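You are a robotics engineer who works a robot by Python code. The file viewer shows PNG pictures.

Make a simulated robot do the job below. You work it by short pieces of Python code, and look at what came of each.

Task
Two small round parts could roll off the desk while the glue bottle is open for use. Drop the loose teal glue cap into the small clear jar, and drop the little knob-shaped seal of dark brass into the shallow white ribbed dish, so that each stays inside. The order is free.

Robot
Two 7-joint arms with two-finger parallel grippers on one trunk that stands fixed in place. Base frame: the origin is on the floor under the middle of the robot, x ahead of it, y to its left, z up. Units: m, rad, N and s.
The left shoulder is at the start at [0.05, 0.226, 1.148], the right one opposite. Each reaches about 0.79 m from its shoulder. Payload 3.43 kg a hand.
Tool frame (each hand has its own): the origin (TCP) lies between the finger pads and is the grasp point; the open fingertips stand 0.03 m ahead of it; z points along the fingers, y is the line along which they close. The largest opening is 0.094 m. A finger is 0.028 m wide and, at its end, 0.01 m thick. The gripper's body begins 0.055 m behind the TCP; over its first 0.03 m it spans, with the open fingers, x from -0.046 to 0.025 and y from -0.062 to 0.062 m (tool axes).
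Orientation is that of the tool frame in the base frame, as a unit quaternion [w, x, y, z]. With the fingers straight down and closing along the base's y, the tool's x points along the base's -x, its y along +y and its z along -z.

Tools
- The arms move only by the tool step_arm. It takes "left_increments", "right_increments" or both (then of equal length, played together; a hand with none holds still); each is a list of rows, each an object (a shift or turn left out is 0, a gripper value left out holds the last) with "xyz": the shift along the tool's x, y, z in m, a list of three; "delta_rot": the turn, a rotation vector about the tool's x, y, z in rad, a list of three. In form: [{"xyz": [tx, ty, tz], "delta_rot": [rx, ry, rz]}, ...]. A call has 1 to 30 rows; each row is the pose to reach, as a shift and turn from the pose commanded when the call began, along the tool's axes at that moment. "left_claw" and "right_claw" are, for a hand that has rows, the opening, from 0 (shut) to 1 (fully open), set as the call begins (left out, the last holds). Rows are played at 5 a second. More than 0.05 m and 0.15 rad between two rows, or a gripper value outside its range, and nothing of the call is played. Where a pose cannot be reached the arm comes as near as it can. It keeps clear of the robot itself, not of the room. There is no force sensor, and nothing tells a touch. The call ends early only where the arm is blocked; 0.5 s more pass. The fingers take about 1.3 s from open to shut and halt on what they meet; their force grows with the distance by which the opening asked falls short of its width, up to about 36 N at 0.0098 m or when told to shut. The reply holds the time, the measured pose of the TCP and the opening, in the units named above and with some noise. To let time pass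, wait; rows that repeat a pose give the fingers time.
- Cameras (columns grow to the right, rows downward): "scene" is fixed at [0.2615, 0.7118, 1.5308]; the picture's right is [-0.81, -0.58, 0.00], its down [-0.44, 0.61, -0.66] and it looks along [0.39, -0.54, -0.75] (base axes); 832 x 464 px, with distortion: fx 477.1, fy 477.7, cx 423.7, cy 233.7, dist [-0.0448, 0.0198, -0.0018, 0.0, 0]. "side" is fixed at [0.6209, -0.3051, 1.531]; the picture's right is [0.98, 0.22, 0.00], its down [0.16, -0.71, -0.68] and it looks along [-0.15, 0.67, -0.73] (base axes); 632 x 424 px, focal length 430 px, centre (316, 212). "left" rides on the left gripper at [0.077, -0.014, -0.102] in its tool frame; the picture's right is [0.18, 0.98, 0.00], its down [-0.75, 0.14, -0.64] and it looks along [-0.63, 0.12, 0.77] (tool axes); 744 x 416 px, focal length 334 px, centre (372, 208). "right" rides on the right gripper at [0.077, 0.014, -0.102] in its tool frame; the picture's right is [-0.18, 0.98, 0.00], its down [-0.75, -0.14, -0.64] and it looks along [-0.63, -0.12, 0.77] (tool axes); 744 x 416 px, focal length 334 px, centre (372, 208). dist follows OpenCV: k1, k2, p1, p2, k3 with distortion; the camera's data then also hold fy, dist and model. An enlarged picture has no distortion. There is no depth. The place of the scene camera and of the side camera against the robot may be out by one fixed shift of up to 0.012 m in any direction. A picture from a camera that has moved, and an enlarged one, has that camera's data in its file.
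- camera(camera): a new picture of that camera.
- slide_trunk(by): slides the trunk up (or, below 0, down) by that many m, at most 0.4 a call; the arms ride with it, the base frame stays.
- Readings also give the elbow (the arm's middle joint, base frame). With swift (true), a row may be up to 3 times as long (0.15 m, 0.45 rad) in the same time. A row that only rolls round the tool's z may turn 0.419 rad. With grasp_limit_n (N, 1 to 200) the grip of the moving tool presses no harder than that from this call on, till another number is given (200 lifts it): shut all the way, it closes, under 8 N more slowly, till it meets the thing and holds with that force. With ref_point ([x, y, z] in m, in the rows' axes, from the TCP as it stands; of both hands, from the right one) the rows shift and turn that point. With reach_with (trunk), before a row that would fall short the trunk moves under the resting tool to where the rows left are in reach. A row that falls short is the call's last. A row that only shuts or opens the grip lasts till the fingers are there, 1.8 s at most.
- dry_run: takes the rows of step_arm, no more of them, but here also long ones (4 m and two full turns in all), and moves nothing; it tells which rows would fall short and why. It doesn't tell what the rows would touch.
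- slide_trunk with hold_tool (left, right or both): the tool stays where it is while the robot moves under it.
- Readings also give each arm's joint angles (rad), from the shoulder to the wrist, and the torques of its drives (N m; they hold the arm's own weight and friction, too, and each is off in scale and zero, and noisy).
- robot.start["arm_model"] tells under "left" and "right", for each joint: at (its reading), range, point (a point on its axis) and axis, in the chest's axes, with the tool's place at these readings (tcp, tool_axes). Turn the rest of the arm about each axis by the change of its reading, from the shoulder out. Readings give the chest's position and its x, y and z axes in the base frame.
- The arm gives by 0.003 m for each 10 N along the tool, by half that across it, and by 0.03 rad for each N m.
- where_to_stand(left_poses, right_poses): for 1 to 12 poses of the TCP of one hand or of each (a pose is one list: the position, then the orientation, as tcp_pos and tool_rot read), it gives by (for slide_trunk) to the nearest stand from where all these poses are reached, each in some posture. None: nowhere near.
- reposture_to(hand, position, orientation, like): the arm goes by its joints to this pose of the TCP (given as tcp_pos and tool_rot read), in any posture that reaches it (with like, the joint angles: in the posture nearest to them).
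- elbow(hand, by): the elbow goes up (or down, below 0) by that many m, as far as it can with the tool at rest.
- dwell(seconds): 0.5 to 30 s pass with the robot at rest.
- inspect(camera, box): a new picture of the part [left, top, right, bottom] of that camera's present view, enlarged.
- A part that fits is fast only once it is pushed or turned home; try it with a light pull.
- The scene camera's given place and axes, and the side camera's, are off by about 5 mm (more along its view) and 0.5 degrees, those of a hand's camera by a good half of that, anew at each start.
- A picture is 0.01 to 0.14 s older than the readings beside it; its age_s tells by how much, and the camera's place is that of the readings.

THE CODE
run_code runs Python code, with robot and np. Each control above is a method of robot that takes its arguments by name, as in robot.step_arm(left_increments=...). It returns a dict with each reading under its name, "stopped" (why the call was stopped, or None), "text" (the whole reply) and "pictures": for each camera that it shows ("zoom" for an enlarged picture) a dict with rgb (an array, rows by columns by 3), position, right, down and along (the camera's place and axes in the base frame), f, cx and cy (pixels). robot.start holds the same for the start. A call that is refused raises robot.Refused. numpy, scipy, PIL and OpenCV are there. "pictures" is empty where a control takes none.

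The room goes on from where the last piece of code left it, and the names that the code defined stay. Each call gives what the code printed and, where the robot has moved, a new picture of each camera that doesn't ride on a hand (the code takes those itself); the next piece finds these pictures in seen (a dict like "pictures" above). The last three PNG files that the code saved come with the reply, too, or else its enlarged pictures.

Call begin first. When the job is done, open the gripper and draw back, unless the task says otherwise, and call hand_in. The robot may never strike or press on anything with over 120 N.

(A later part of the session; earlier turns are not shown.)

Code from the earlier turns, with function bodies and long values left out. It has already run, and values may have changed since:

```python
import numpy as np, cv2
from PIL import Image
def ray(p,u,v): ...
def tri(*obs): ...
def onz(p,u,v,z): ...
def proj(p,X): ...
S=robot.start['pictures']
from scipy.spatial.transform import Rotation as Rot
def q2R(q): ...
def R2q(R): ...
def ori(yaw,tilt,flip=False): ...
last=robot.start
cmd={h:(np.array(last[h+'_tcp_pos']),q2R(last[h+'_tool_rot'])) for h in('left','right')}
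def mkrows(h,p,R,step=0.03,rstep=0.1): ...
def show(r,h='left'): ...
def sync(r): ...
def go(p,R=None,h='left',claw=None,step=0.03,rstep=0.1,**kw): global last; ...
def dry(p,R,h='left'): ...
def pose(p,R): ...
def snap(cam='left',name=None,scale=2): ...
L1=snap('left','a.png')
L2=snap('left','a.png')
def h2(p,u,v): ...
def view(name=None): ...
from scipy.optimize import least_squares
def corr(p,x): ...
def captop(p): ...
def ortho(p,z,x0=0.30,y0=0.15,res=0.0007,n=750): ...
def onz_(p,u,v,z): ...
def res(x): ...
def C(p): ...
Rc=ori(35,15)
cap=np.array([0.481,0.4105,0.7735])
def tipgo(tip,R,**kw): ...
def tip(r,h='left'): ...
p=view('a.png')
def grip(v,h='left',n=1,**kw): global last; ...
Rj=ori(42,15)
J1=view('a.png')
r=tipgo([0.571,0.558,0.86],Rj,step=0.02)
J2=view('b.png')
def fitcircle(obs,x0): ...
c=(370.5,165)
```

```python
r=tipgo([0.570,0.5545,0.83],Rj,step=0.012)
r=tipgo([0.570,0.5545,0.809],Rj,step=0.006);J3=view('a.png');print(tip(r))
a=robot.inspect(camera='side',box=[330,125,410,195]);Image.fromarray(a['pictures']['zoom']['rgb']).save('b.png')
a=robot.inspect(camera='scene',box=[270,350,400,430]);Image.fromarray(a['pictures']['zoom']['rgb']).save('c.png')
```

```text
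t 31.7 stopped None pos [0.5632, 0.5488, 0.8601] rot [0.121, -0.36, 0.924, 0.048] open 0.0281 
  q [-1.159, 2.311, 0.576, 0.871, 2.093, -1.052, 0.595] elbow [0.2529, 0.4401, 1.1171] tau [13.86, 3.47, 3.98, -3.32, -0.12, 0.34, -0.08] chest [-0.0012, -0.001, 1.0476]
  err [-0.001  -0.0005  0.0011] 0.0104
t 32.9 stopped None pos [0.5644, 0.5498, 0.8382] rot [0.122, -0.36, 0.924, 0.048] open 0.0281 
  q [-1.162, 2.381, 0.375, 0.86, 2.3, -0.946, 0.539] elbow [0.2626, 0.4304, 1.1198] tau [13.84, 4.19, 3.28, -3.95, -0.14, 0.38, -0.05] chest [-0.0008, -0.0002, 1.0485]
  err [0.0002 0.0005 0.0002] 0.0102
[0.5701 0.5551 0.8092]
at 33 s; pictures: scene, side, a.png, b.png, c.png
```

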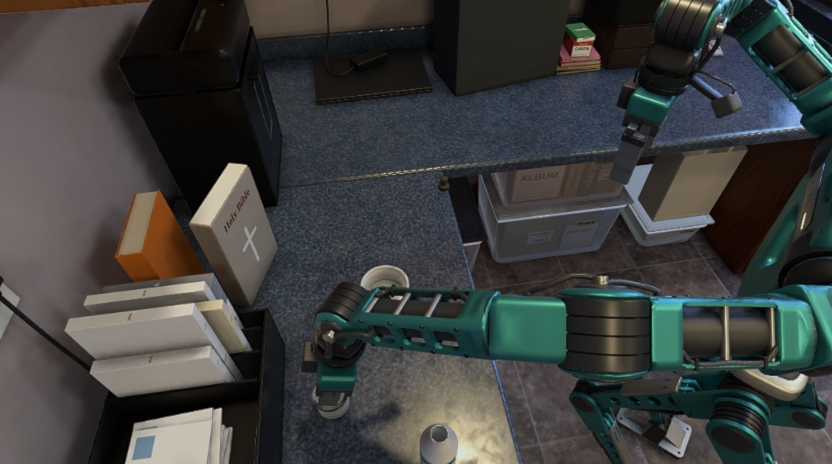

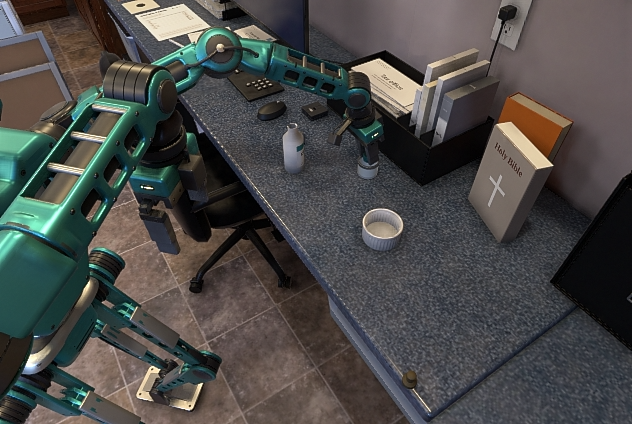

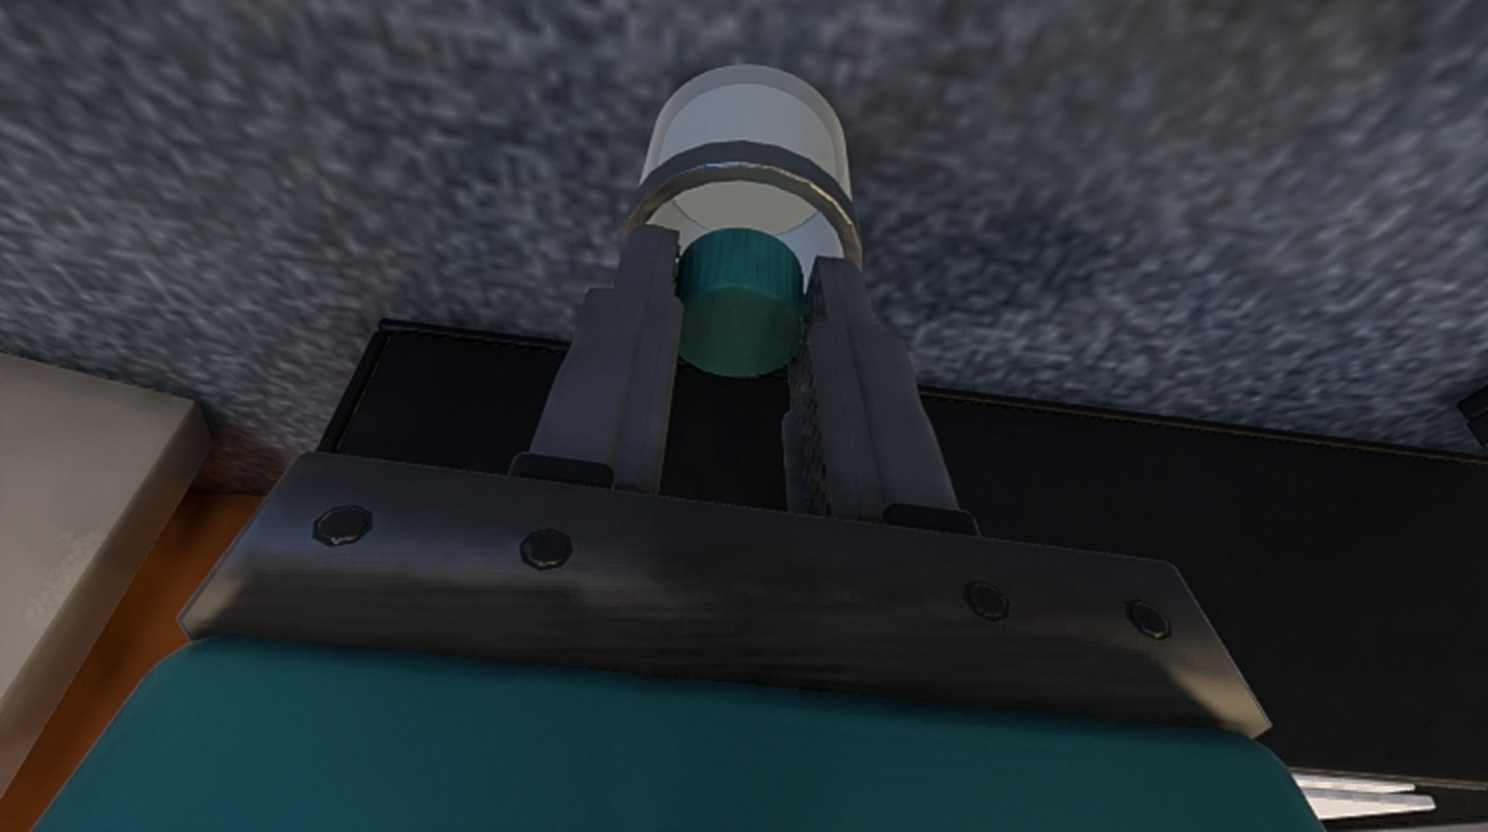

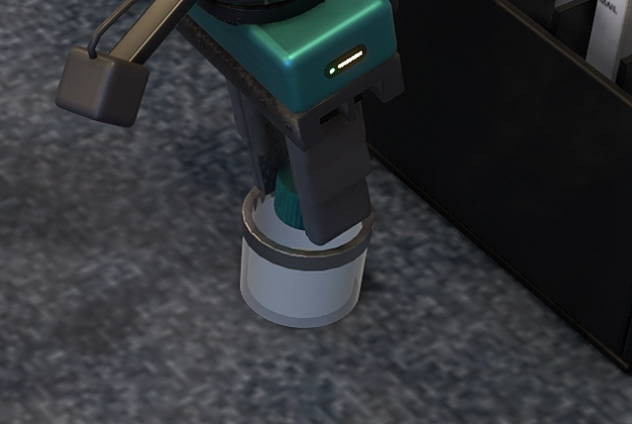

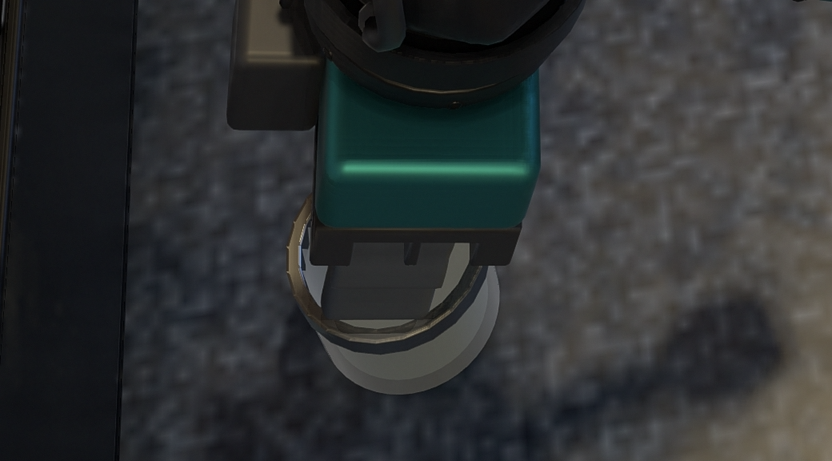

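```python
r=grip(0.46);robot.dwell(seconds=0.8);snap('left','a.png')
r=tipgo([0.570,0.5545,0.87],Rj,step=0.015);view('b.png')
r=tipgo([0.55,0.48,0.93],ori(30,15),step=0.025)
a=robot.inspect(camera='side',box=[330,125,410,195]);Image.fromarray(a['pictures']['zoom']['rgb']).save('c.png')
```

```text
t 34.1 stopped None pos [0.5644, 0.5498, 0.8379] rot [0.121, -0.36, 0.924, 0.048] open 0.0433 
  q [-1.162, 2.381, 0.377, 0.86, 2.299, -0.948, 0.539] elbow [0.2626, 0.4304, 1.1198] tau [13.65, 3.9, 3.35, -4.15, -0.11, 0.39, -0.07] chest [-0.0007, -0.0001, 1.0485]
t 36.3 stopped None pos [0.5634, 0.5492, 0.9005] rot [0.121, -0.36, 0.924, 0.048] open 0.0433 
  q [-1.028, 2.381, 0.372, 0.866, 2.272, -1.072, 0.532] elbow [0.2534, 0.4282, 1.1478] tau [12.89, 5.44, 3.68, -4.44, -0.09, 0.37, -0.09] chest [-0.0007, -0.0001, 1.0485]
  err [-0.0008 -0.0001  0.0015] 0.0104
t 38.1 stopped None pos [0.5423, 0.4765, 0.961] rot [0.128, -0.259, 0.957, 0.035] open 0.0433 
  q [-0.724, 2.368, 0.34, 1.225, 2.166, -1.1, 0.565] elbow [0.2122, 0.4307, 1.2021] tau [11.6, 6.84, 5.11, -3.93, -0.04, 0.31, -0.11] chest [-0.0007, -0.0001, 1.0485]
  err [-0.001   0.0004  0.002 ] 0.0067
at 38 s; pictures: scene, side, a.png, b.png, c.png
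```

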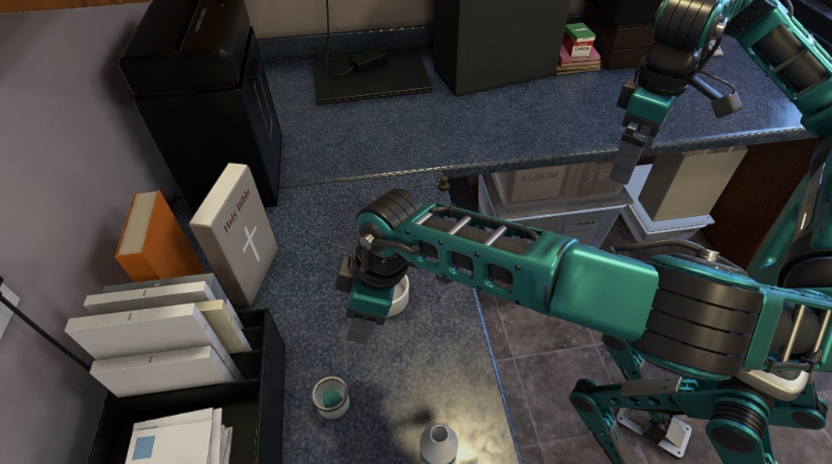

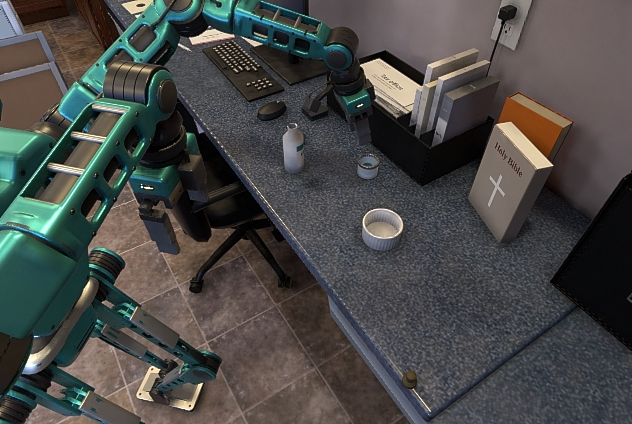

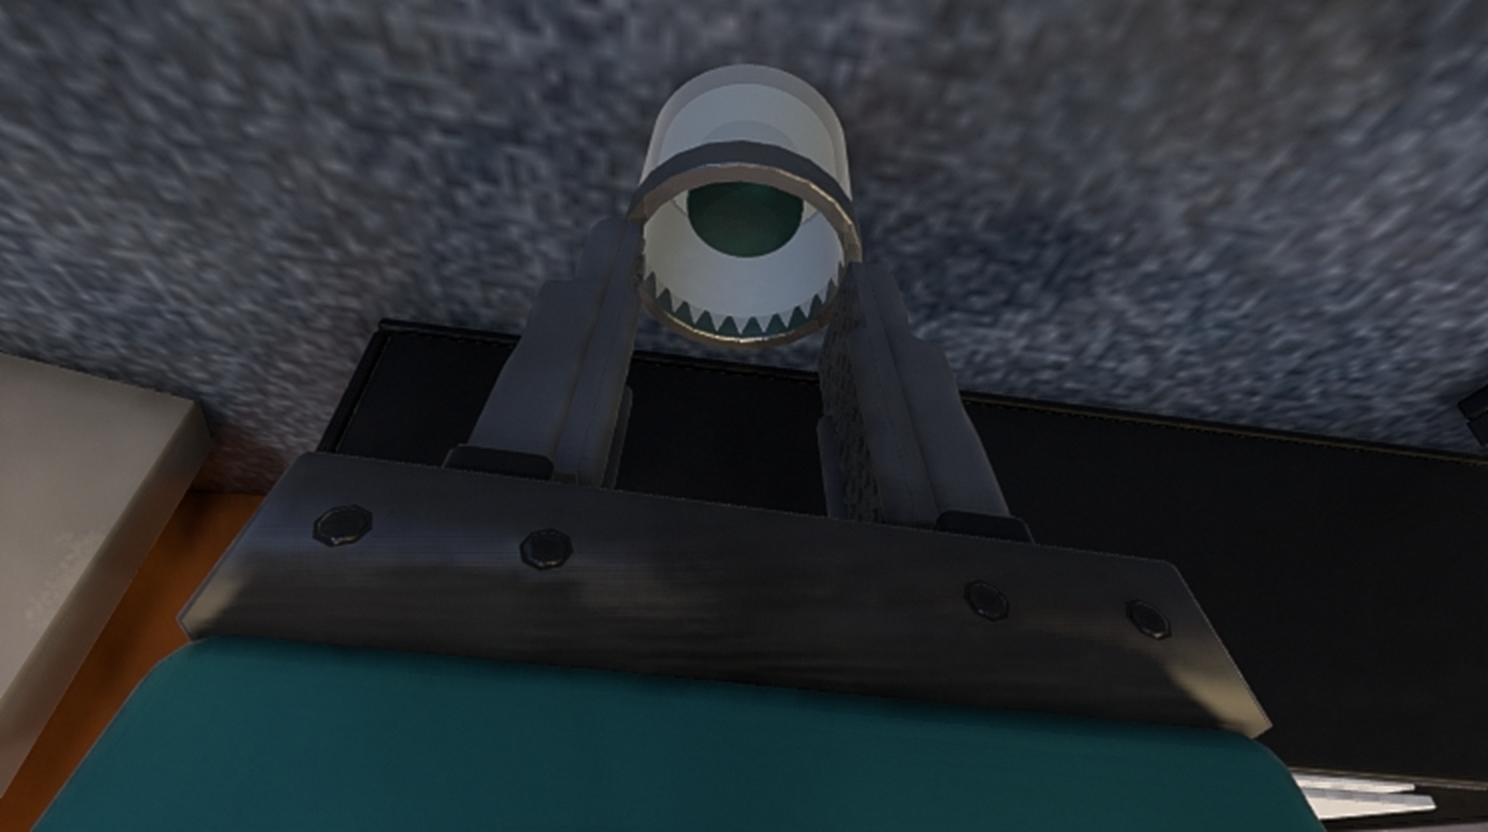

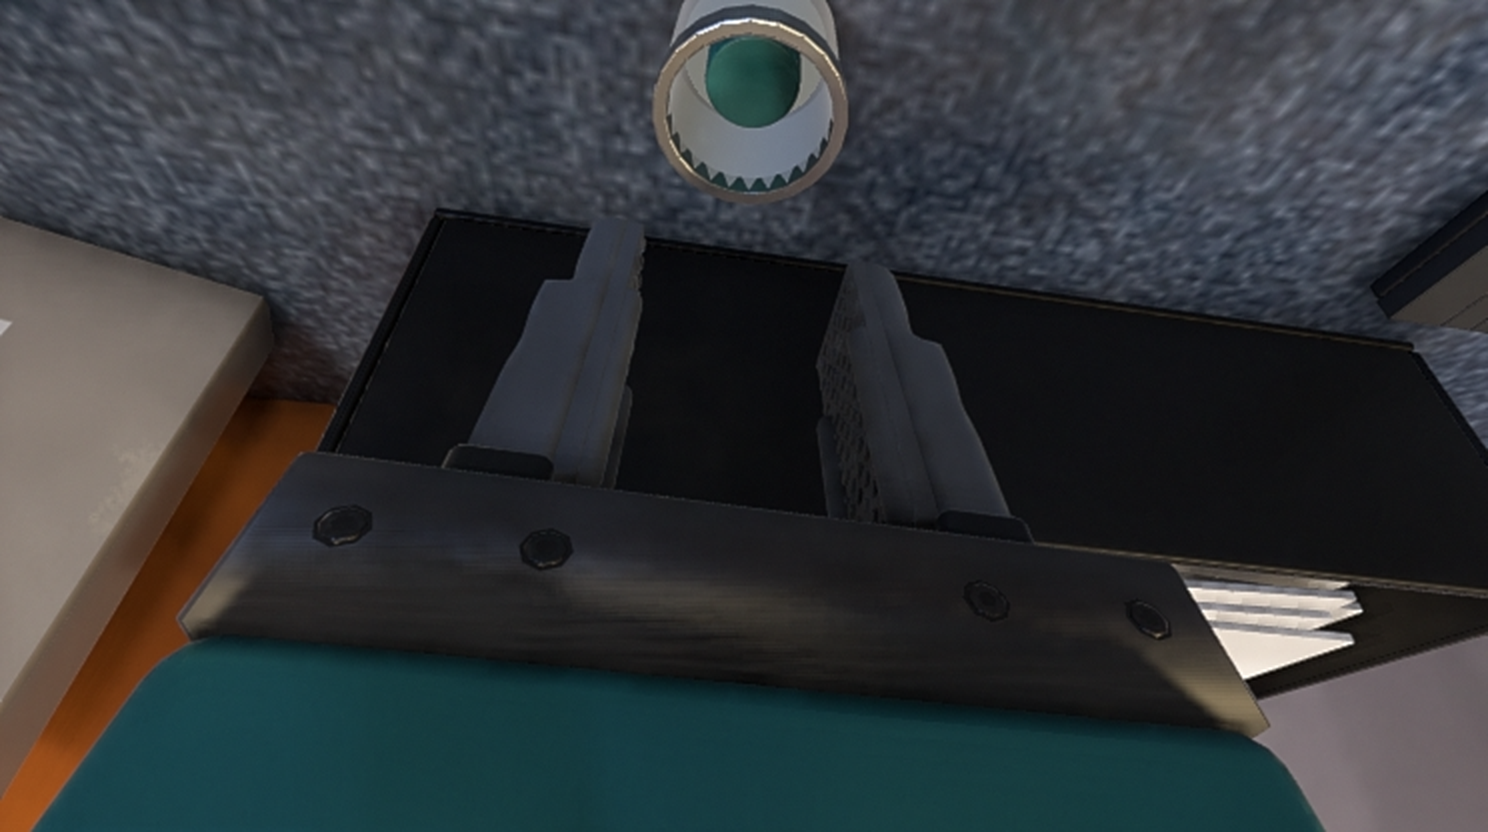

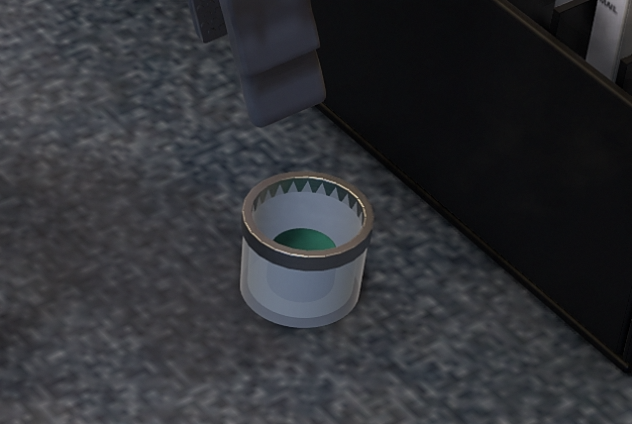

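```python
for uv in [(455,95),(556,73),(435,70),(470,168),(600,155),(700,146)]: print(uv,onz(S['scene'],*uv,0.77))
cmd['right']=(np.array(last['right_tcp_pos']),q2R(last['right_tool_rot']))
dry([0.32,-0.18,1.05],ori(0,0),h='right')
r=go([0.33,-0.06,1.06],ori(0,0),h='right')
r=go([0.32,-0.18,1.05],ori(0,0),h='right')
for t in(38,42,45):
    R=ori(-17,t);print(t);dry(np.array([0.722,0.02,0.778])-0.03*R[:,2],R)
```

```text
(455, 95) [ 0.8889 -0.3202  0.77  ]
(556, 73) [ 0.7047 -0.6035  0.77  ]
(435, 70) [ 1.0145 -0.4006  0.77  ]
(470, 168) [ 0.6852 -0.0737  0.77  ]
(600, 155) [ 0.446  -0.3069  0.77  ]
(700, 146) [ 0.2478 -0.4952  0.77  ]
every row is in reach
t 39.5 stopped None pos [0.3295, -0.0607, 1.0615] rot [0.002, 0.0, 1.0, 0.001] open 0.094 
  q [2.051, 0.468, -1.403, 1.892, -1.031, 1.775, -1.623] elbow [0.2961, -0.3423, 1.1806] tau [11.31, 0.5, 4.01, -3.42, 0.07, 0.12, -0.1] chest [-0.0007, 0.0001, 1.0486]
  err [-0.0005 -0.0007  0.0015] 0.0045
t 41.0 stopped None pos [0.3192, -0.18, 1.0499] rot [0.001, 0.0, 1.0, 0.001] open 0.094 
  q [2.073, 0.881, -1.435, 2.096, -1.014, 1.84, -1.826] elbow [0.2308, -0.447, 1.1499] tau [9.72, -2.78, 3.97, -3.55, 0.08, 0.04, -0.04] chest [0.0004, 0.0, 1.0483]
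  err [-0.0008  0.     -0.0001] 0.0028
38
left hand would fall short: row 9, 10, 11, 12, 13, 14, 15, 16, 17 (row 9: joint 1, 2 at its end (1 is at the shoulder); short by 0.01 m and 0.017 rad; another posture of the arm reaches the last pose; with reach_with the robot looks for a place from which the rows are in reach)
42
left hand would fall short: row 10, 11, 12, 13, 14, 15, 16, 17 (row 10: joint 1, 2 at its end (1 is at the shoulder); short by 0.031 m and 0.052 rad; another posture of the arm reaches the last pose; with reach_with the robot looks for a place from which the rows are in reach)
45
left hand would fall short: row 10, 11, 12, 13, 14, 15, 16, 17 (row 10: joint 1, 2 at its end (1 is at the shoulder); short by 0.026 m and 0.052 rad; another posture of the arm reaches the last pose; with reach_with the robot looks for a place from which the rows are in reach)
at 41 s; pictures: scene, side
```

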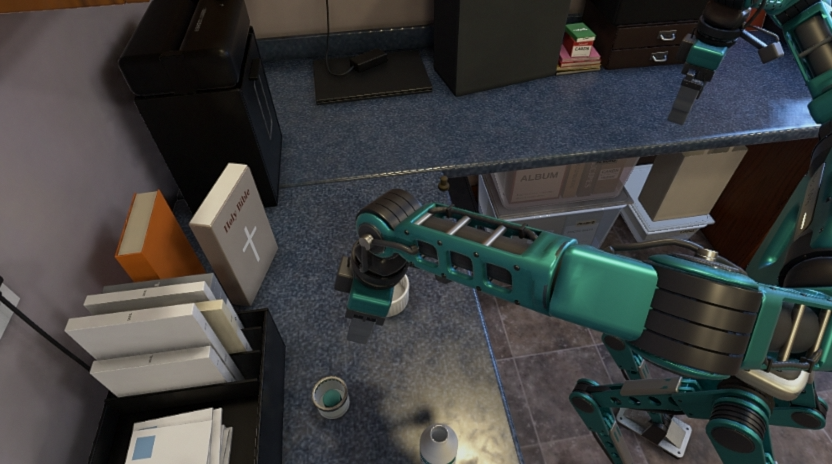

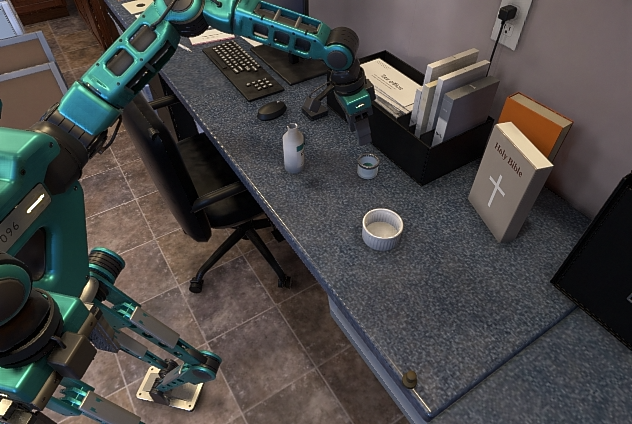

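```python
AM=robot.start['arm_model']['left'];rng=np.array(AM['range'])
def fk(q,chest=None):
    if chest is None: chest=np.array(last['chest position'])
    R=np.eye(3);t=np.zeros(3);pts=[]
    for i in range(7):
        a=np.array(AM['axis'][i]);a/=np.linalg.norm(a);p=np.array(AM['point'][i]);pts.append(R@p+t+chest)
        Ri=Rot.from_rotvec(a*(q[i]-AM['at'][i])).as_matrix()
        t=R@(p-Ri@p)+t;R=R@Ri
    return R@np.array(AM['tcp'])+t+chest,R@np.array(AM['tool_axes']).T,np.array(pts)
q=np.array(last['left_joint angles']);P,R,pts=fk(q);print(P,last['left_tcp_pos'],R2q(R),last['left_tool_rot'],pts[3],last['left_elbow'])
def ik(p,R,q0,chest=None,w=0.01):
    def f(q):
        P,Rr,_=fk(q,chest);return np.r_[(P-p)*10,Rot.from_matrix(R.T@Rr).as_rotvec(),w*(q-q0)]
    s=least_squares(f,np.clip(q0,rng[:,0]+.06,rng[:,1]-.06),bounds=(rng[:,0]+.05,rng[:,1]-.05));return s.x,np.linalg.norm(s.fun[:6])
Rk=ori(-17,42);pk=np.array([0.722,0.02,0.778])-0.03*Rk[:,2]
g=np.random.default_rng(0);sols=[]
for i in range(40):
    qq,e=ik(pk,Rk,g.uniform(rng[:,0],rng[:,1]),w=0.003)
    if e<0.01: sols.append(qq)
for qq in sorted(sols,key=lambda q:q[2]): print(qq.round(2),fk(qq)[2][3].round(3))
print('chair hub',onz(S['side'],256,240,0.1))
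a=robot.inspect(camera='side',box=[60,20,330,300])
for z in(0.8,0.9,1.0): print(z,onz(S['side'],128,100,z),onz(S['side'],160,140,z))
```

```text
[0.543004   0.47693333 0.95907157] [0.5427, 0.4767, 0.9605] [0.12592102618586115, -0.258364458723442, 0.9571586922509608, 0.03519857214821036] [0.127, -0.259, 0.957, 0.035] [0.21243948 0.43307097 1.20118151] [0.2126, 0.4345, 1.2013]
[ 1.71 -0.07 -2.52  0.81  1.92 -0.39  0.67] [0.352 0.194 1.073]
[ 1.64  0.01 -2.28  0.81 -1.5   0.48 -2.42] [0.354 0.212 1.056]
[ 1.51  0.08 -1.92  0.81 -1.83  0.64 -2.44] [0.354 0.232 1.023]
[ 1.5   0.09 -1.89  0.81  1.28 -0.65  0.69] [0.353 0.233 1.02 ]
[ 1.44  0.1  -1.74  0.81 -1.97  0.71 -2.48] [0.352 0.236 1.006]
[ 1.35  0.11 -1.51  0.81  1.   -0.79  0.59] [0.347 0.238 0.982]
[ 1.27  0.09 -1.31  0.81 -2.29  0.86 -2.62] [0.342 0.234 0.962]
[ 1.15  0.04 -1.    0.81  0.63 -0.95  0.4 ] [0.333 0.221 0.934]
[ 1.12  0.02 -0.91  0.81  0.56 -0.97  0.36] [0.33  0.216 0.927]
[ 1.1   0.   -0.84  0.81  0.51 -0.98  0.33] [0.327 0.211 0.922]
[ 1.1   0.   -0.84  0.81  0.51 -0.99  0.33] [0.327 0.211 0.922]
[ 1.04 -0.06 -0.64  0.81 -2.78  1.02 -2.91] [0.32  0.195 0.909]
[ 1.03 -0.08 -0.6   0.81 -2.81  1.03 -2.92] [0.318 0.191 0.907]
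[ 0.96 -0.24 -0.17  0.81  0.   -1.06  0.  ] [0.303 0.149 0.897]
[ 0.96 -0.26 -0.13  0.81 -0.03 -1.06 -0.02] [0.302 0.145 0.897]
[ 0.96 -0.33  0.02  0.81 -0.14 -1.05 -0.09] [0.297 0.129 0.899]
chair hub [0.1154 0.78   0.1   ]
0.8 [-0.1921  0.6921  0.8   ] [-0.0052  0.5304  0.8   ]
0.9 [-0.0808  0.5557  0.9   ] [0.0805 0.4161 0.9   ]
1.0 [0.0304 0.4193 1.    ] [0.1661 0.3018 1.    ]
at 41 s; pictures: 120_zoom.png
```

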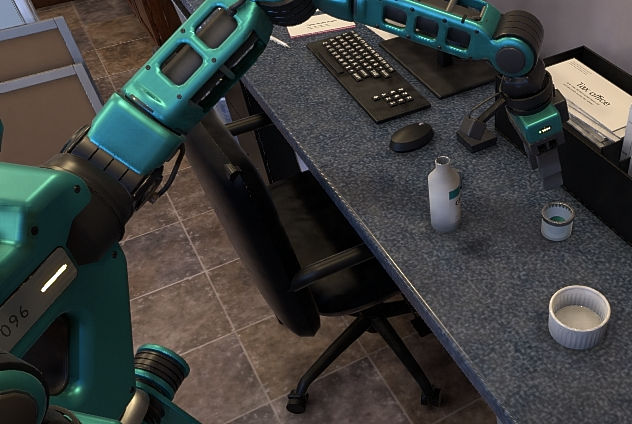

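```python
r=go([0.45,0.36,1.0],ori(10,25))
r=robot.slide_trunk(by=0.15);last=r;show(r);show(r,'right');sync(r)
q0=np.array(r['left_joint angles']);pe=np.array([0.50,0.27,1.15]);Re=ori(-5,35)
qe,e=ik(pe,Re,np.array([1.7,0.6,-1.7,1.7,1.2,-0.9,0.8]));print(qe.round(2),e)
for s in np.linspace(0,1,11):
    P,R,pts=fk(q0+(qe-q0)*s);print(round(s,1),P.round(3),'elbow',pts[3].round(3),'wrist',pts[5].round(3))
```

```text
t 42.6 stopped None pos [0.4499, 0.3592, 1.0001] rot [0.218, -0.084, 0.972, 0.021] open 0.0433 
  q [-0.187, 2.265, 0.213, 1.974, 1.883, -0.963, 0.77] elbow [0.1046, 0.457, 1.2391] tau [7.11, 6.67, 5.89, -3.61, -0.15, 0.39, -0.1] chest [0.0004, 0.0, 1.0482]
  err [-0.0001 -0.0008  0.0001] 0.0069
t 45.0 stopped None pos [0.4492, 0.3607, 1.1495] rot [0.216, -0.085, 0.972, 0.021] open 0.0433 
  q [-0.182, 2.279, 0.197, 1.97, 1.902, -0.951, 0.757] elbow [0.1061, 0.453, 1.3931] tau [7.99, 7.31, 5.78, -3.73, -0.16, 0.39, -0.11] chest [0.0004, 0.0007, 1.1975]
t 45.0 stopped None pos [0.3199, -0.1794, 1.2003] rot [0.001, 0.001, 1.0, 0.0] open 0.094 
  q [2.084, 0.88, -1.447, 2.093, -1.011, 1.836, -1.829] elbow [0.2299, -0.445, 1.3007] tau [10.55, -2.92, 4.05, -3.62, 0.19, 0.09, -0.1] chest [0.0004, 0.0007, 1.1975]
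[ 1.93  1.11 -1.63  1.98  1.38 -1.31  0.81] 3.297569223139666e-05
0.0 [0.45  0.361 1.149] elbow [0.106 0.454 1.391] wrist [0.371 0.346 1.321]
0.1 [0.432 0.413 1.157] elbow [0.065 0.478 1.368] wrist [0.345 0.396 1.325]
0.2 [0.415 0.447 1.15 ] elbow [0.037 0.498 1.334] wrist [0.324 0.434 1.316]
0.3 [0.407 0.46  1.134] elbow [0.024 0.513 1.296] wrist [0.313 0.456 1.298]
0.4 [0.41  0.455 1.115] elbow [0.025 0.524 1.258] wrist [0.313 0.464 1.278]
0.5 [0.422 0.435 1.1  ] elbow [0.041 0.529 1.225] wrist [0.324 0.456 1.261]
0.6 [0.44  0.404 1.093] elbow [0.068 0.53  1.202] wrist [0.342 0.435 1.253]
0.7 [0.459 0.366 1.096] elbow [0.101 0.526 1.193] wrist [0.362 0.403 1.255]
0.8 [0.476 0.329 1.107] elbow [0.137 0.518 1.198] wrist [0.378 0.364 1.266]
0.9 [0.49  0.295 1.126] elbow [0.169 0.506 1.218] wrist [0.389 0.321 1.284]
1.0 [0.5  0.27 1.15] elbow [0.193 0.49  1.25 ] wrist [0.391 0.28  1.306]
at 45 s; pictures: scene, side
```

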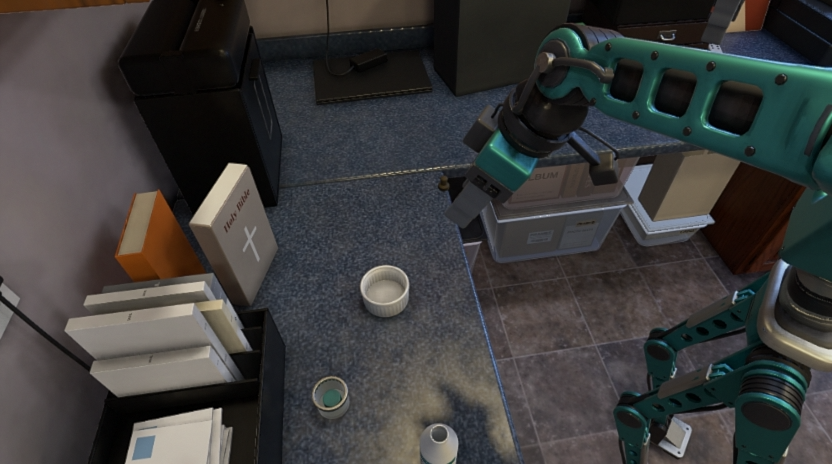

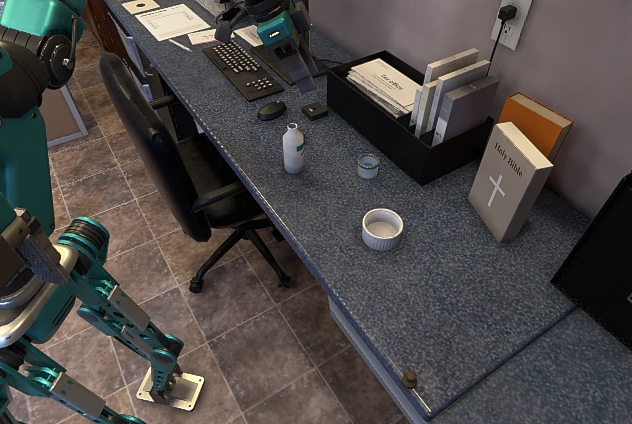

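```python
r=robot.reposture_to(hand='left',position=pe.tolist(),orientation=R2q(Re),like=qe.tolist());last=r;show(r);cmd['left']=(pe,Re)
r=go([0.56,0.16,1.15],ori(-15,25),claw=0.75)
r=robot.slide_trunk(by=-0.16);last=r;show(r);show(r,'right');sync(r)
K1=view('a.png')
dry(pk,Rk)
```

```text
t 49.4 stopped None pos [0.4997, 0.2695, 1.1495] rot [0.299, 0.042, 0.953, -0.012] open 0.0433 
  q [1.843, 1.114, -1.541, 1.979, 1.36, -1.346, 0.805] elbow [0.1966, 0.4886, 1.2413] tau [10.46, -1.91, 6.6, -1.17, -0.49, 0.53, -0.1] chest [0.001, 0.0008, 1.2011]
t 50.9 stopped None pos [0.5601, 0.1584, 1.1513] rot [0.215, 0.127, 0.968, -0.028] open 0.0705 
  q [1.829, 0.667, -1.545, 1.567, 1.51, -1.408, 0.658] elbow [0.2913, 0.3978, 1.2663] tau [13.27, -0.54, 7.2, -0.58, -0.37, 0.6, -0.09] chest [0.0001, -0.0001, 1.1986]
  err [ 0.0001 -0.0016  0.0013] 0.0013
t 53.4 stopped None pos [0.5591, 0.1597, 0.99] rot [0.216, 0.128, 0.968, -0.029] open 0.0705 
  q [1.841, 0.668, -1.562, 1.571, 1.518, -1.396, 0.66] elbow [0.2905, 0.3996, 1.1069] tau [13.29, -0.5, 6.72, -0.59, -0.34, 0.6, -0.02] chest [-0.0007, -0.0006, 1.0402]
t 53.4 stopped None pos [0.3196, -0.1807, 1.0408] rot [0.001, 0.0, 1.0, 0.0] open 0.094 
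  q [2.086, 0.881, -1.452, 2.096, -1.012, 1.831, -1.831] elbow [0.229, -0.4501, 1.1448] tau [9.42, -1.62, 3.4, -3.21, 0.01, -0.1, -0.01] chest [-0.0007, -0.0006, 1.0402]
every row is in reach
at 54 s; pictures: scene, side, a.png
```

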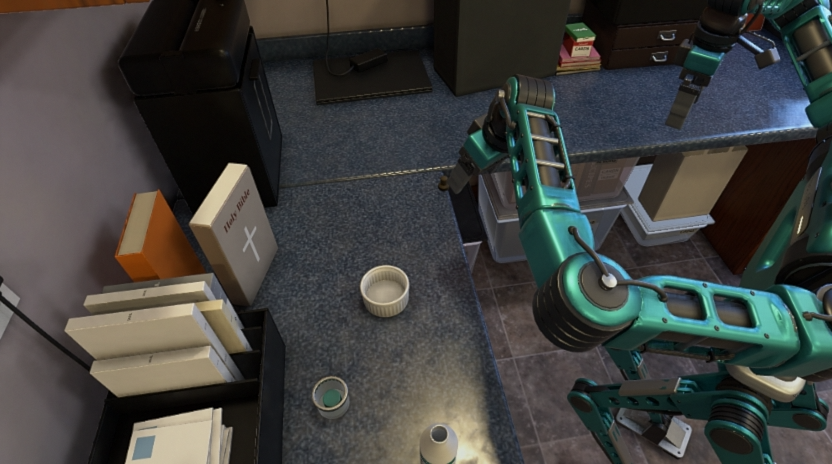

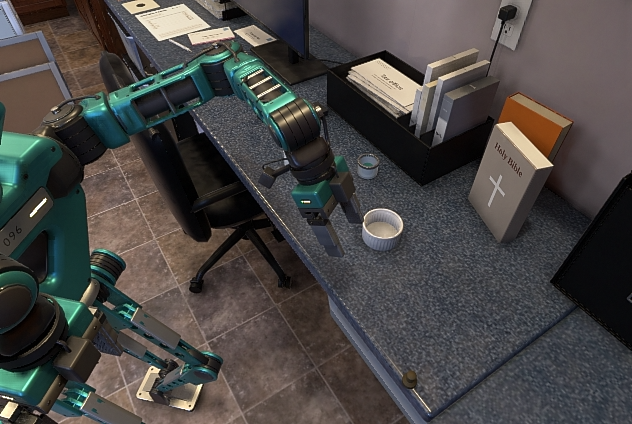

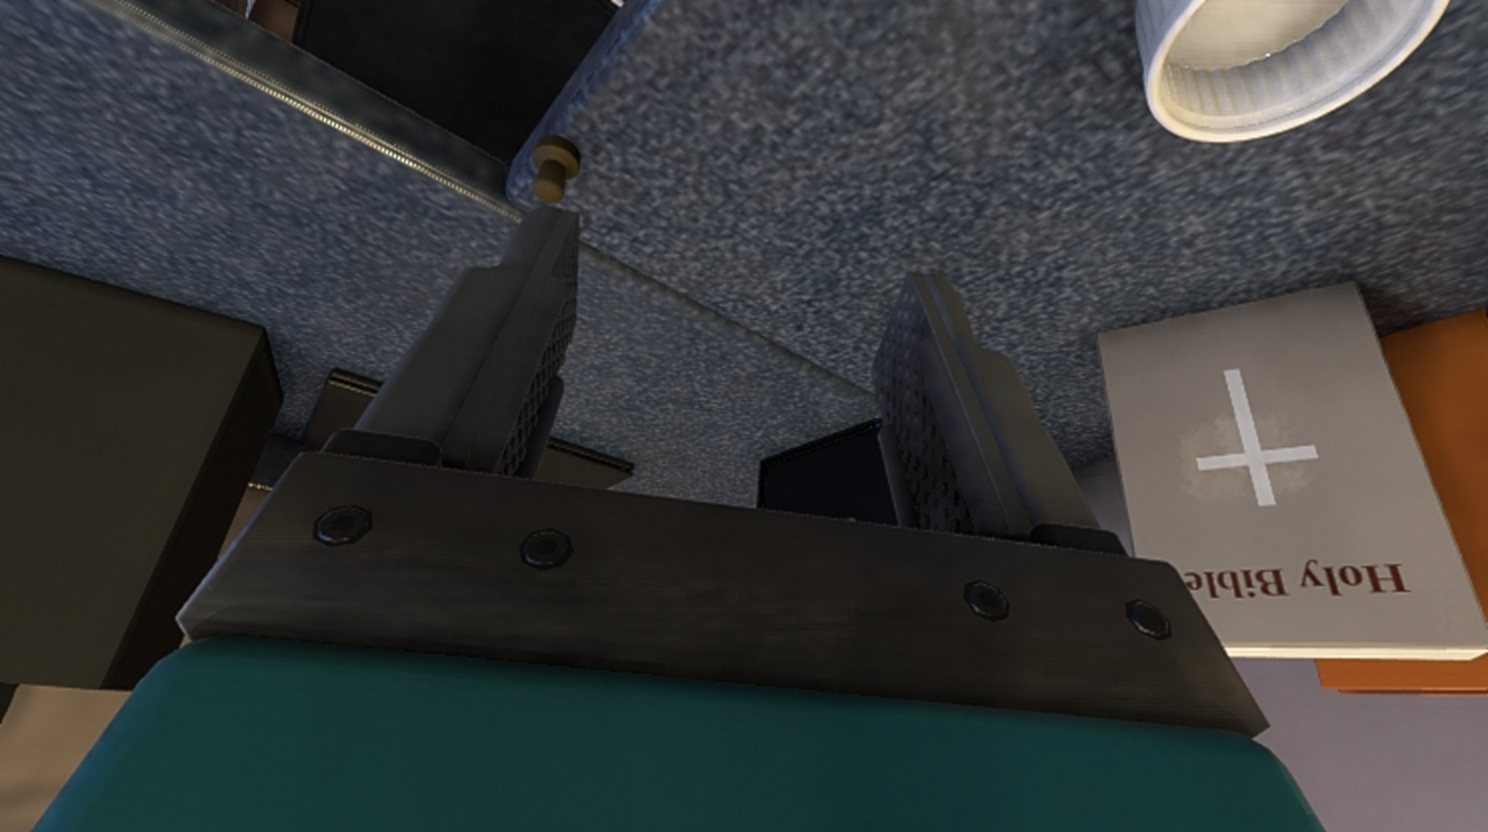

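```python
kn=np.array([0.715,0.022,0.778])
def zoomat(X,name=None,hw=54,hh=30):
    p=view();u,v=proj(C(p),X);u=int(np.clip(u,hw,744-hw));v=int(np.clip(v,hh,416-hh))
    z=robot.inspect(camera='left',box=[u-hw,v-hh,u+hw,v+hh])['pictures']['zoom'];z['full']=p
    if name: Image.fromarray(np.clip((z['rgb']/255.)**0.7*255,0,255).astype('uint8')).save(name)
    return z
r=go([0.62,0.11,0.89],ori(-20,25));KA=zoomat(kn,'a.png',hw=68,hh=38)
r=go([0.63,0.0,0.86],ori(-5,35));KB=zoomat(kn,'b.png',hw=68,hh=38)
r=go([0.66,0.04,0.82],ori(-17,42));KC=zoomat(kn,'c.png',hw=90,hh=50)
for k in(KA,KB,KC):print(k['f'],k['cx'],k['cy'],k['position'],k['rgb'].shape)
```

```text
t 55.5 stopped None pos [0.6193, 0.1094, 0.8877] rot [0.212, 0.169, 0.962, -0.035] open 0.0705 
  q [1.63, 0.454, -1.602, 1.29, 1.405, -1.203, 0.529] elbow [0.3314, 0.3411, 1.0559] tau [15.87, 0.16, 6.78, 0.17, -0.29, 0.63, -0.01] chest [-0.0008, -0.0006, 1.0401]
  err [-0.0007 -0.0006 -0.0023] 0.0059
t 57.2 stopped None pos [0.629, -0.0003, 0.8607] rot [0.297, 0.039, 0.954, -0.012] open 0.0705 
  q [1.593, 0.141, -1.689, 1.175, 1.105, -1.148, 1.089] elbow [0.3535, 0.2522, 1.0441] tau [15.48, -0.44, 6.41, -0.63, -0.41, 0.53, -0.09] chest [-0.0008, -0.0002, 1.039]
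  err [-0.001  -0.0003  0.0007] 0.0092
t 59.0 stopped None pos [0.6603, 0.0399, 0.8189] rot [0.352, 0.14, 0.924, -0.054] open 0.0705 
  q [1.496, 0.29, -1.731, 1.192, 1.025, -0.824, 0.873] elbow [0.3446, 0.2908, 1.0176] tau [16.76, -0.61, 6.6, 0.15, -0.4, 0.58, -0.01] chest [0.0005, 0.0003, 1.0434]
  err [ 0.0003 -0.0001 -0.0011] 0.0068
1824.4 793.2 623.8 [0.5068 0.1344 0.9469] (416, 744, 3)
1824.4 196.9 673.0 [ 0.5073 -0.0045  0.899 ] (416, 744, 3)
1378.5 417.5 489.1 [0.5351 0.0635 0.8422] (416, 744, 3)
at 60 s; pictures: scene, side, a.png, b.png, c.png
```

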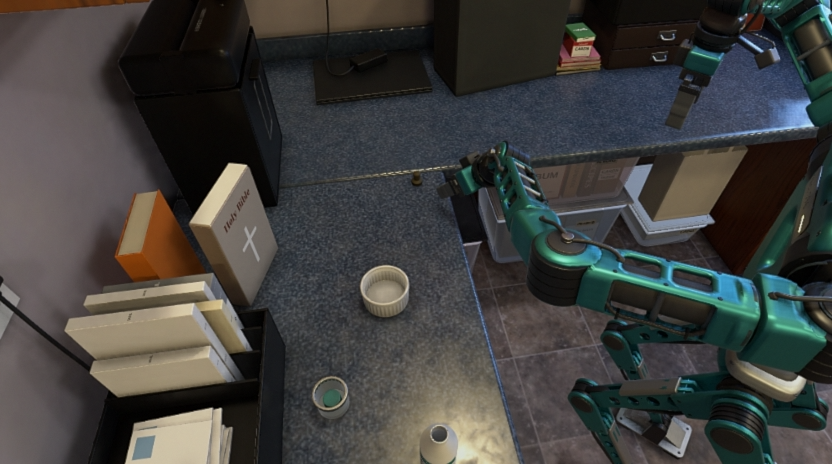

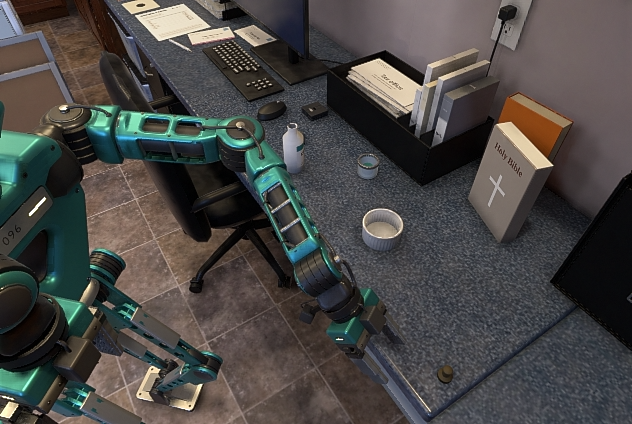

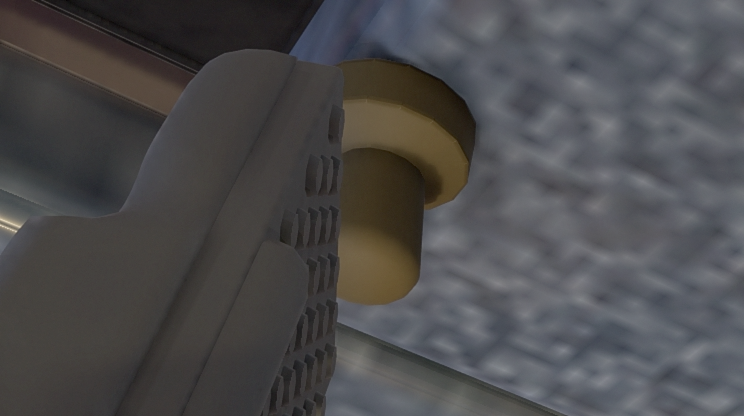

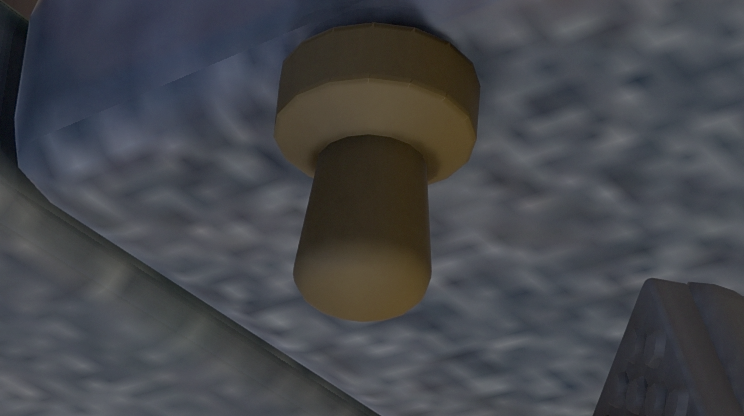

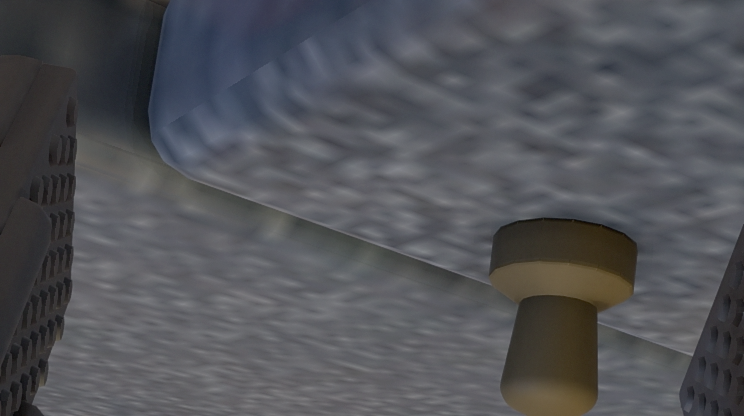

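```python
def crop(p,box,s=5): return np.array(Image.fromarray(p['rgb']).crop(box).resize(((box[2]-box[0])*s,(box[3]-box[1])*s),Image.LANCZOS))
robot.dwell(seconds=2);p=view('b.png')
rows=[np.hstack([crop(k['side'],(350,310,480,420),3) for k in (KA['full'],KB['full'],KC['full'],p)]),np.hstack([crop(k['scene'],(380,125,510,235),3) for k in (KA['full'],KB['full'],KC['full'],p)])]
Image.fromarray(np.vstack(rows)).save('a.png')
print('old base-top centre',onz(C(KB),376,135,0.767), 'old front bottom',onz(C(KB),378,24,0.757))
print('new front bottom',onz(C(KC),566,219,0.757))
print('side',onz(S['side'],409,381,0.775),onz(S['side'],445,376,0.775))
print('scene',onz(S['scene'],444,186,0.775),onz(S['scene'],417,182,0.775))
print(tip(last))
```

```text
old base-top centre [0.7152 0.0216 0.767 ] old front bottom [0.7061 0.0194 0.757 ]
new front bottom [0.7692 0.0441 0.757 ]
side [0.7156 0.0215 0.775 ] [0.7772 0.0443 0.775 ]
scene [0.6979 0.0206 0.775 ] [0.7569 0.046  0.775 ]
[0.6794 0.034  0.7965]
at 62 s; pictures: scene, side, b.png, a.png
```

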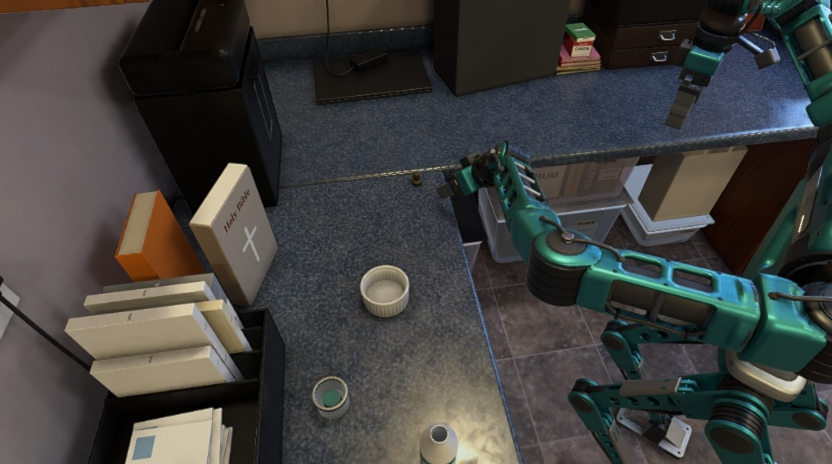

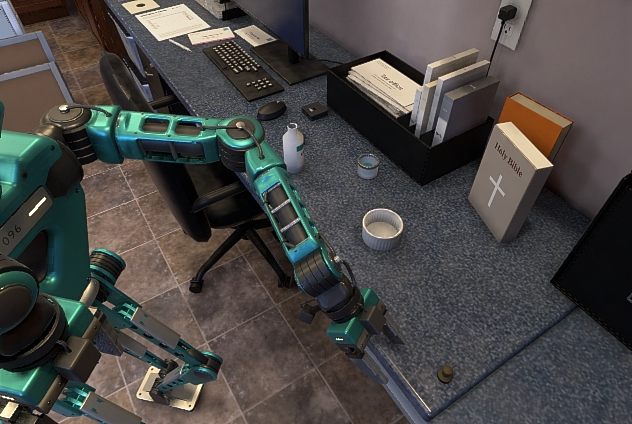

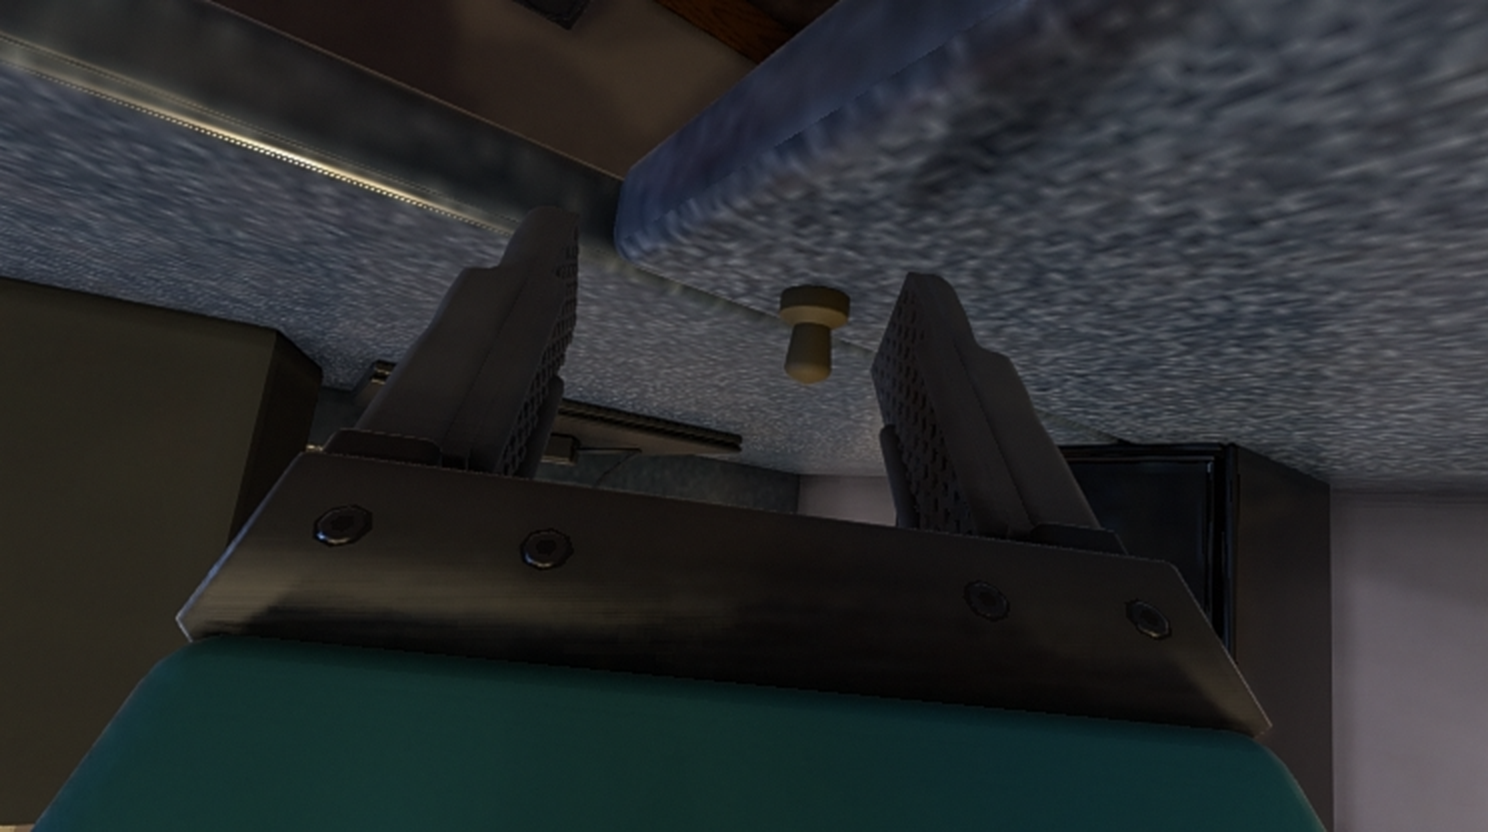

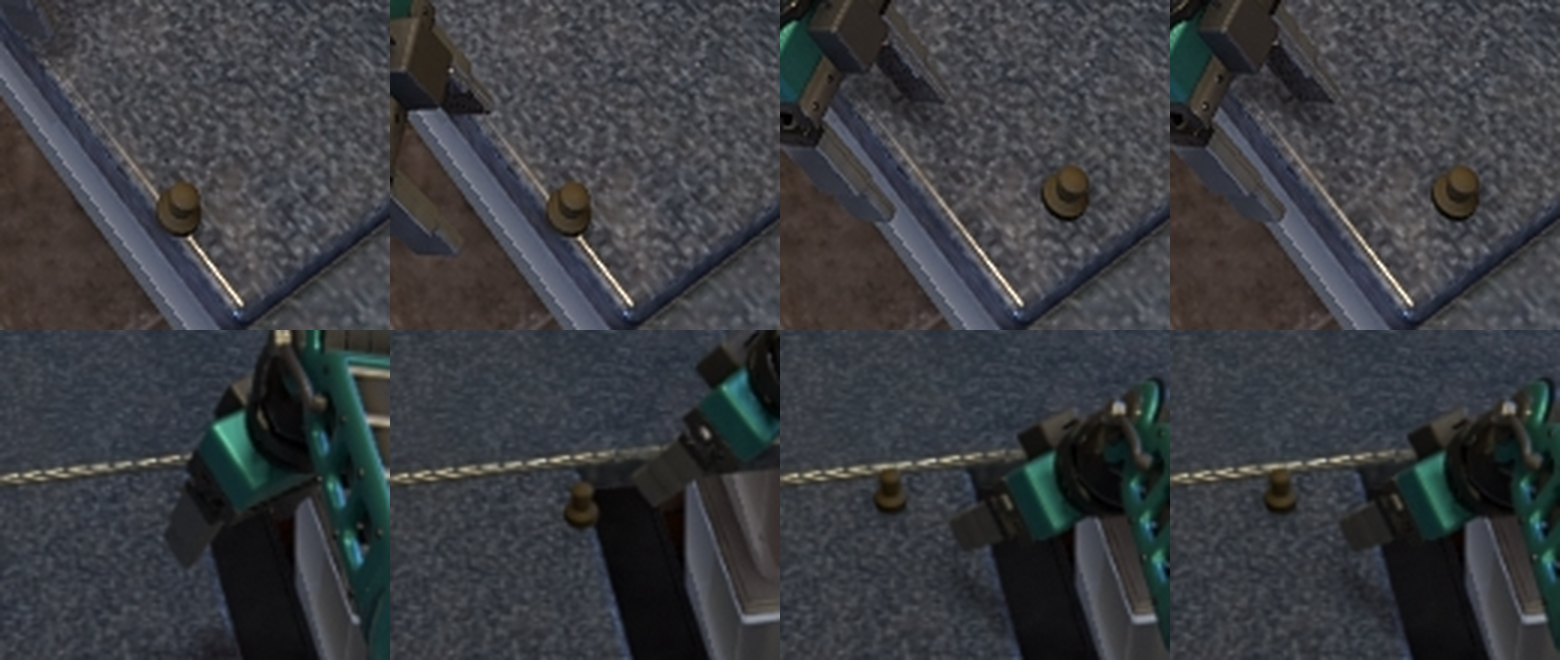

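```python
kn=np.array([0.781,0.044,0.778])
KD=zoomat(kn,'a.png',hw=68,hh=38)
r=go([0.66,0.04,0.90],ori(-17,42))
r=robot.slide_trunk(by=-0.055);last=r;show(r);print(r['trunk travel left (down, up)']);sync(r)
for t in(48,52,55,58):
    R=ori(-14,t);print(t,end=' ');dry(np.array([0.79,0.042,0.782])-0.03*R[:,2],R)
r=go([0.69,0.13,0.86],ori(-35,40));KE=zoomat(kn,'b.png',hw=68,hh=38)
r=go([0.70,0.05,0.86],ori(-10,42));KF=zoomat(kn,'c.png',hw=68,hh=38)
```

```text
t 63.6 stopped None pos [0.6601, 0.0404, 0.8976] rot [0.352, 0.139, 0.924, -0.053] open 0.0705 
  q [1.606, 0.305, -1.656, 1.222, 1.133, -0.944, 0.791] elbow [0.347, 0.2982, 1.0572] tau [16.27, -0.64, 6.49, -0.37, -0.5, 0.78, -0.03] chest [-0.0006, 0.0002, 1.0472]
  err [ 0.0001  0.0004 -0.0024] 0.0054
t 64.8 stopped None pos [0.6618, 0.0406, 0.8438] rot [0.353, 0.139, 0.924, -0.054] open 0.0705 
  q [1.607, 0.305, -1.655, 1.222, 1.134, -0.946, 0.791] elbow [0.3438, 0.2978, 1.0008] tau [15.88, -0.63, 6.48, -0.39, -0.48, 0.75, -0.01] chest [-0.0, -0.0001, 0.991]
[-0.02, 0.247]
48 left hand would fall short: row 4 (row 4: the arm is stretched; short by 0.004 m and 0.0 rad; no clear posture reaches the last pose from here; with reach_with the robot looks for a place from which the rows are in reach)
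52 every row is in reach
55 every row is in reach
58 every row is in reach
t 66.1 stopped None pos [0.6901, 0.1305, 0.8575] rot [0.328, 0.283, 0.896, -0.102] open 0.0705 
  q [1.55, 0.459, -1.485, 1.035, 1.543, -0.923, -0.045] elbow [0.3285, 0.3419, 0.9871] tau [16.95, -0.79, 6.66, 0.38, 0.1, 0.76, -0.05] chest [-0.0, -0.0001, 0.991]
  err [ 0.0001  0.0005 -0.0025] 0.004
t 68.0 stopped None pos [0.6993, 0.0492, 0.8588] rot [0.357, 0.079, 0.93, -0.029] open 0.0705 
  q [1.621, 0.19, -1.649, 0.976, 1.161, -0.969, 0.775] elbow [0.3537, 0.2625, 1.0096] tau [17.51, -0.37, 5.95, -0.51, -0.36, 0.6, -0.06] chest [0.0002, -0.0002, 0.9929]
  err [-0.0007 -0.0008 -0.0012] 0.0065
at 68 s; pictures: scene, side, a.png, b.png, c.png
```

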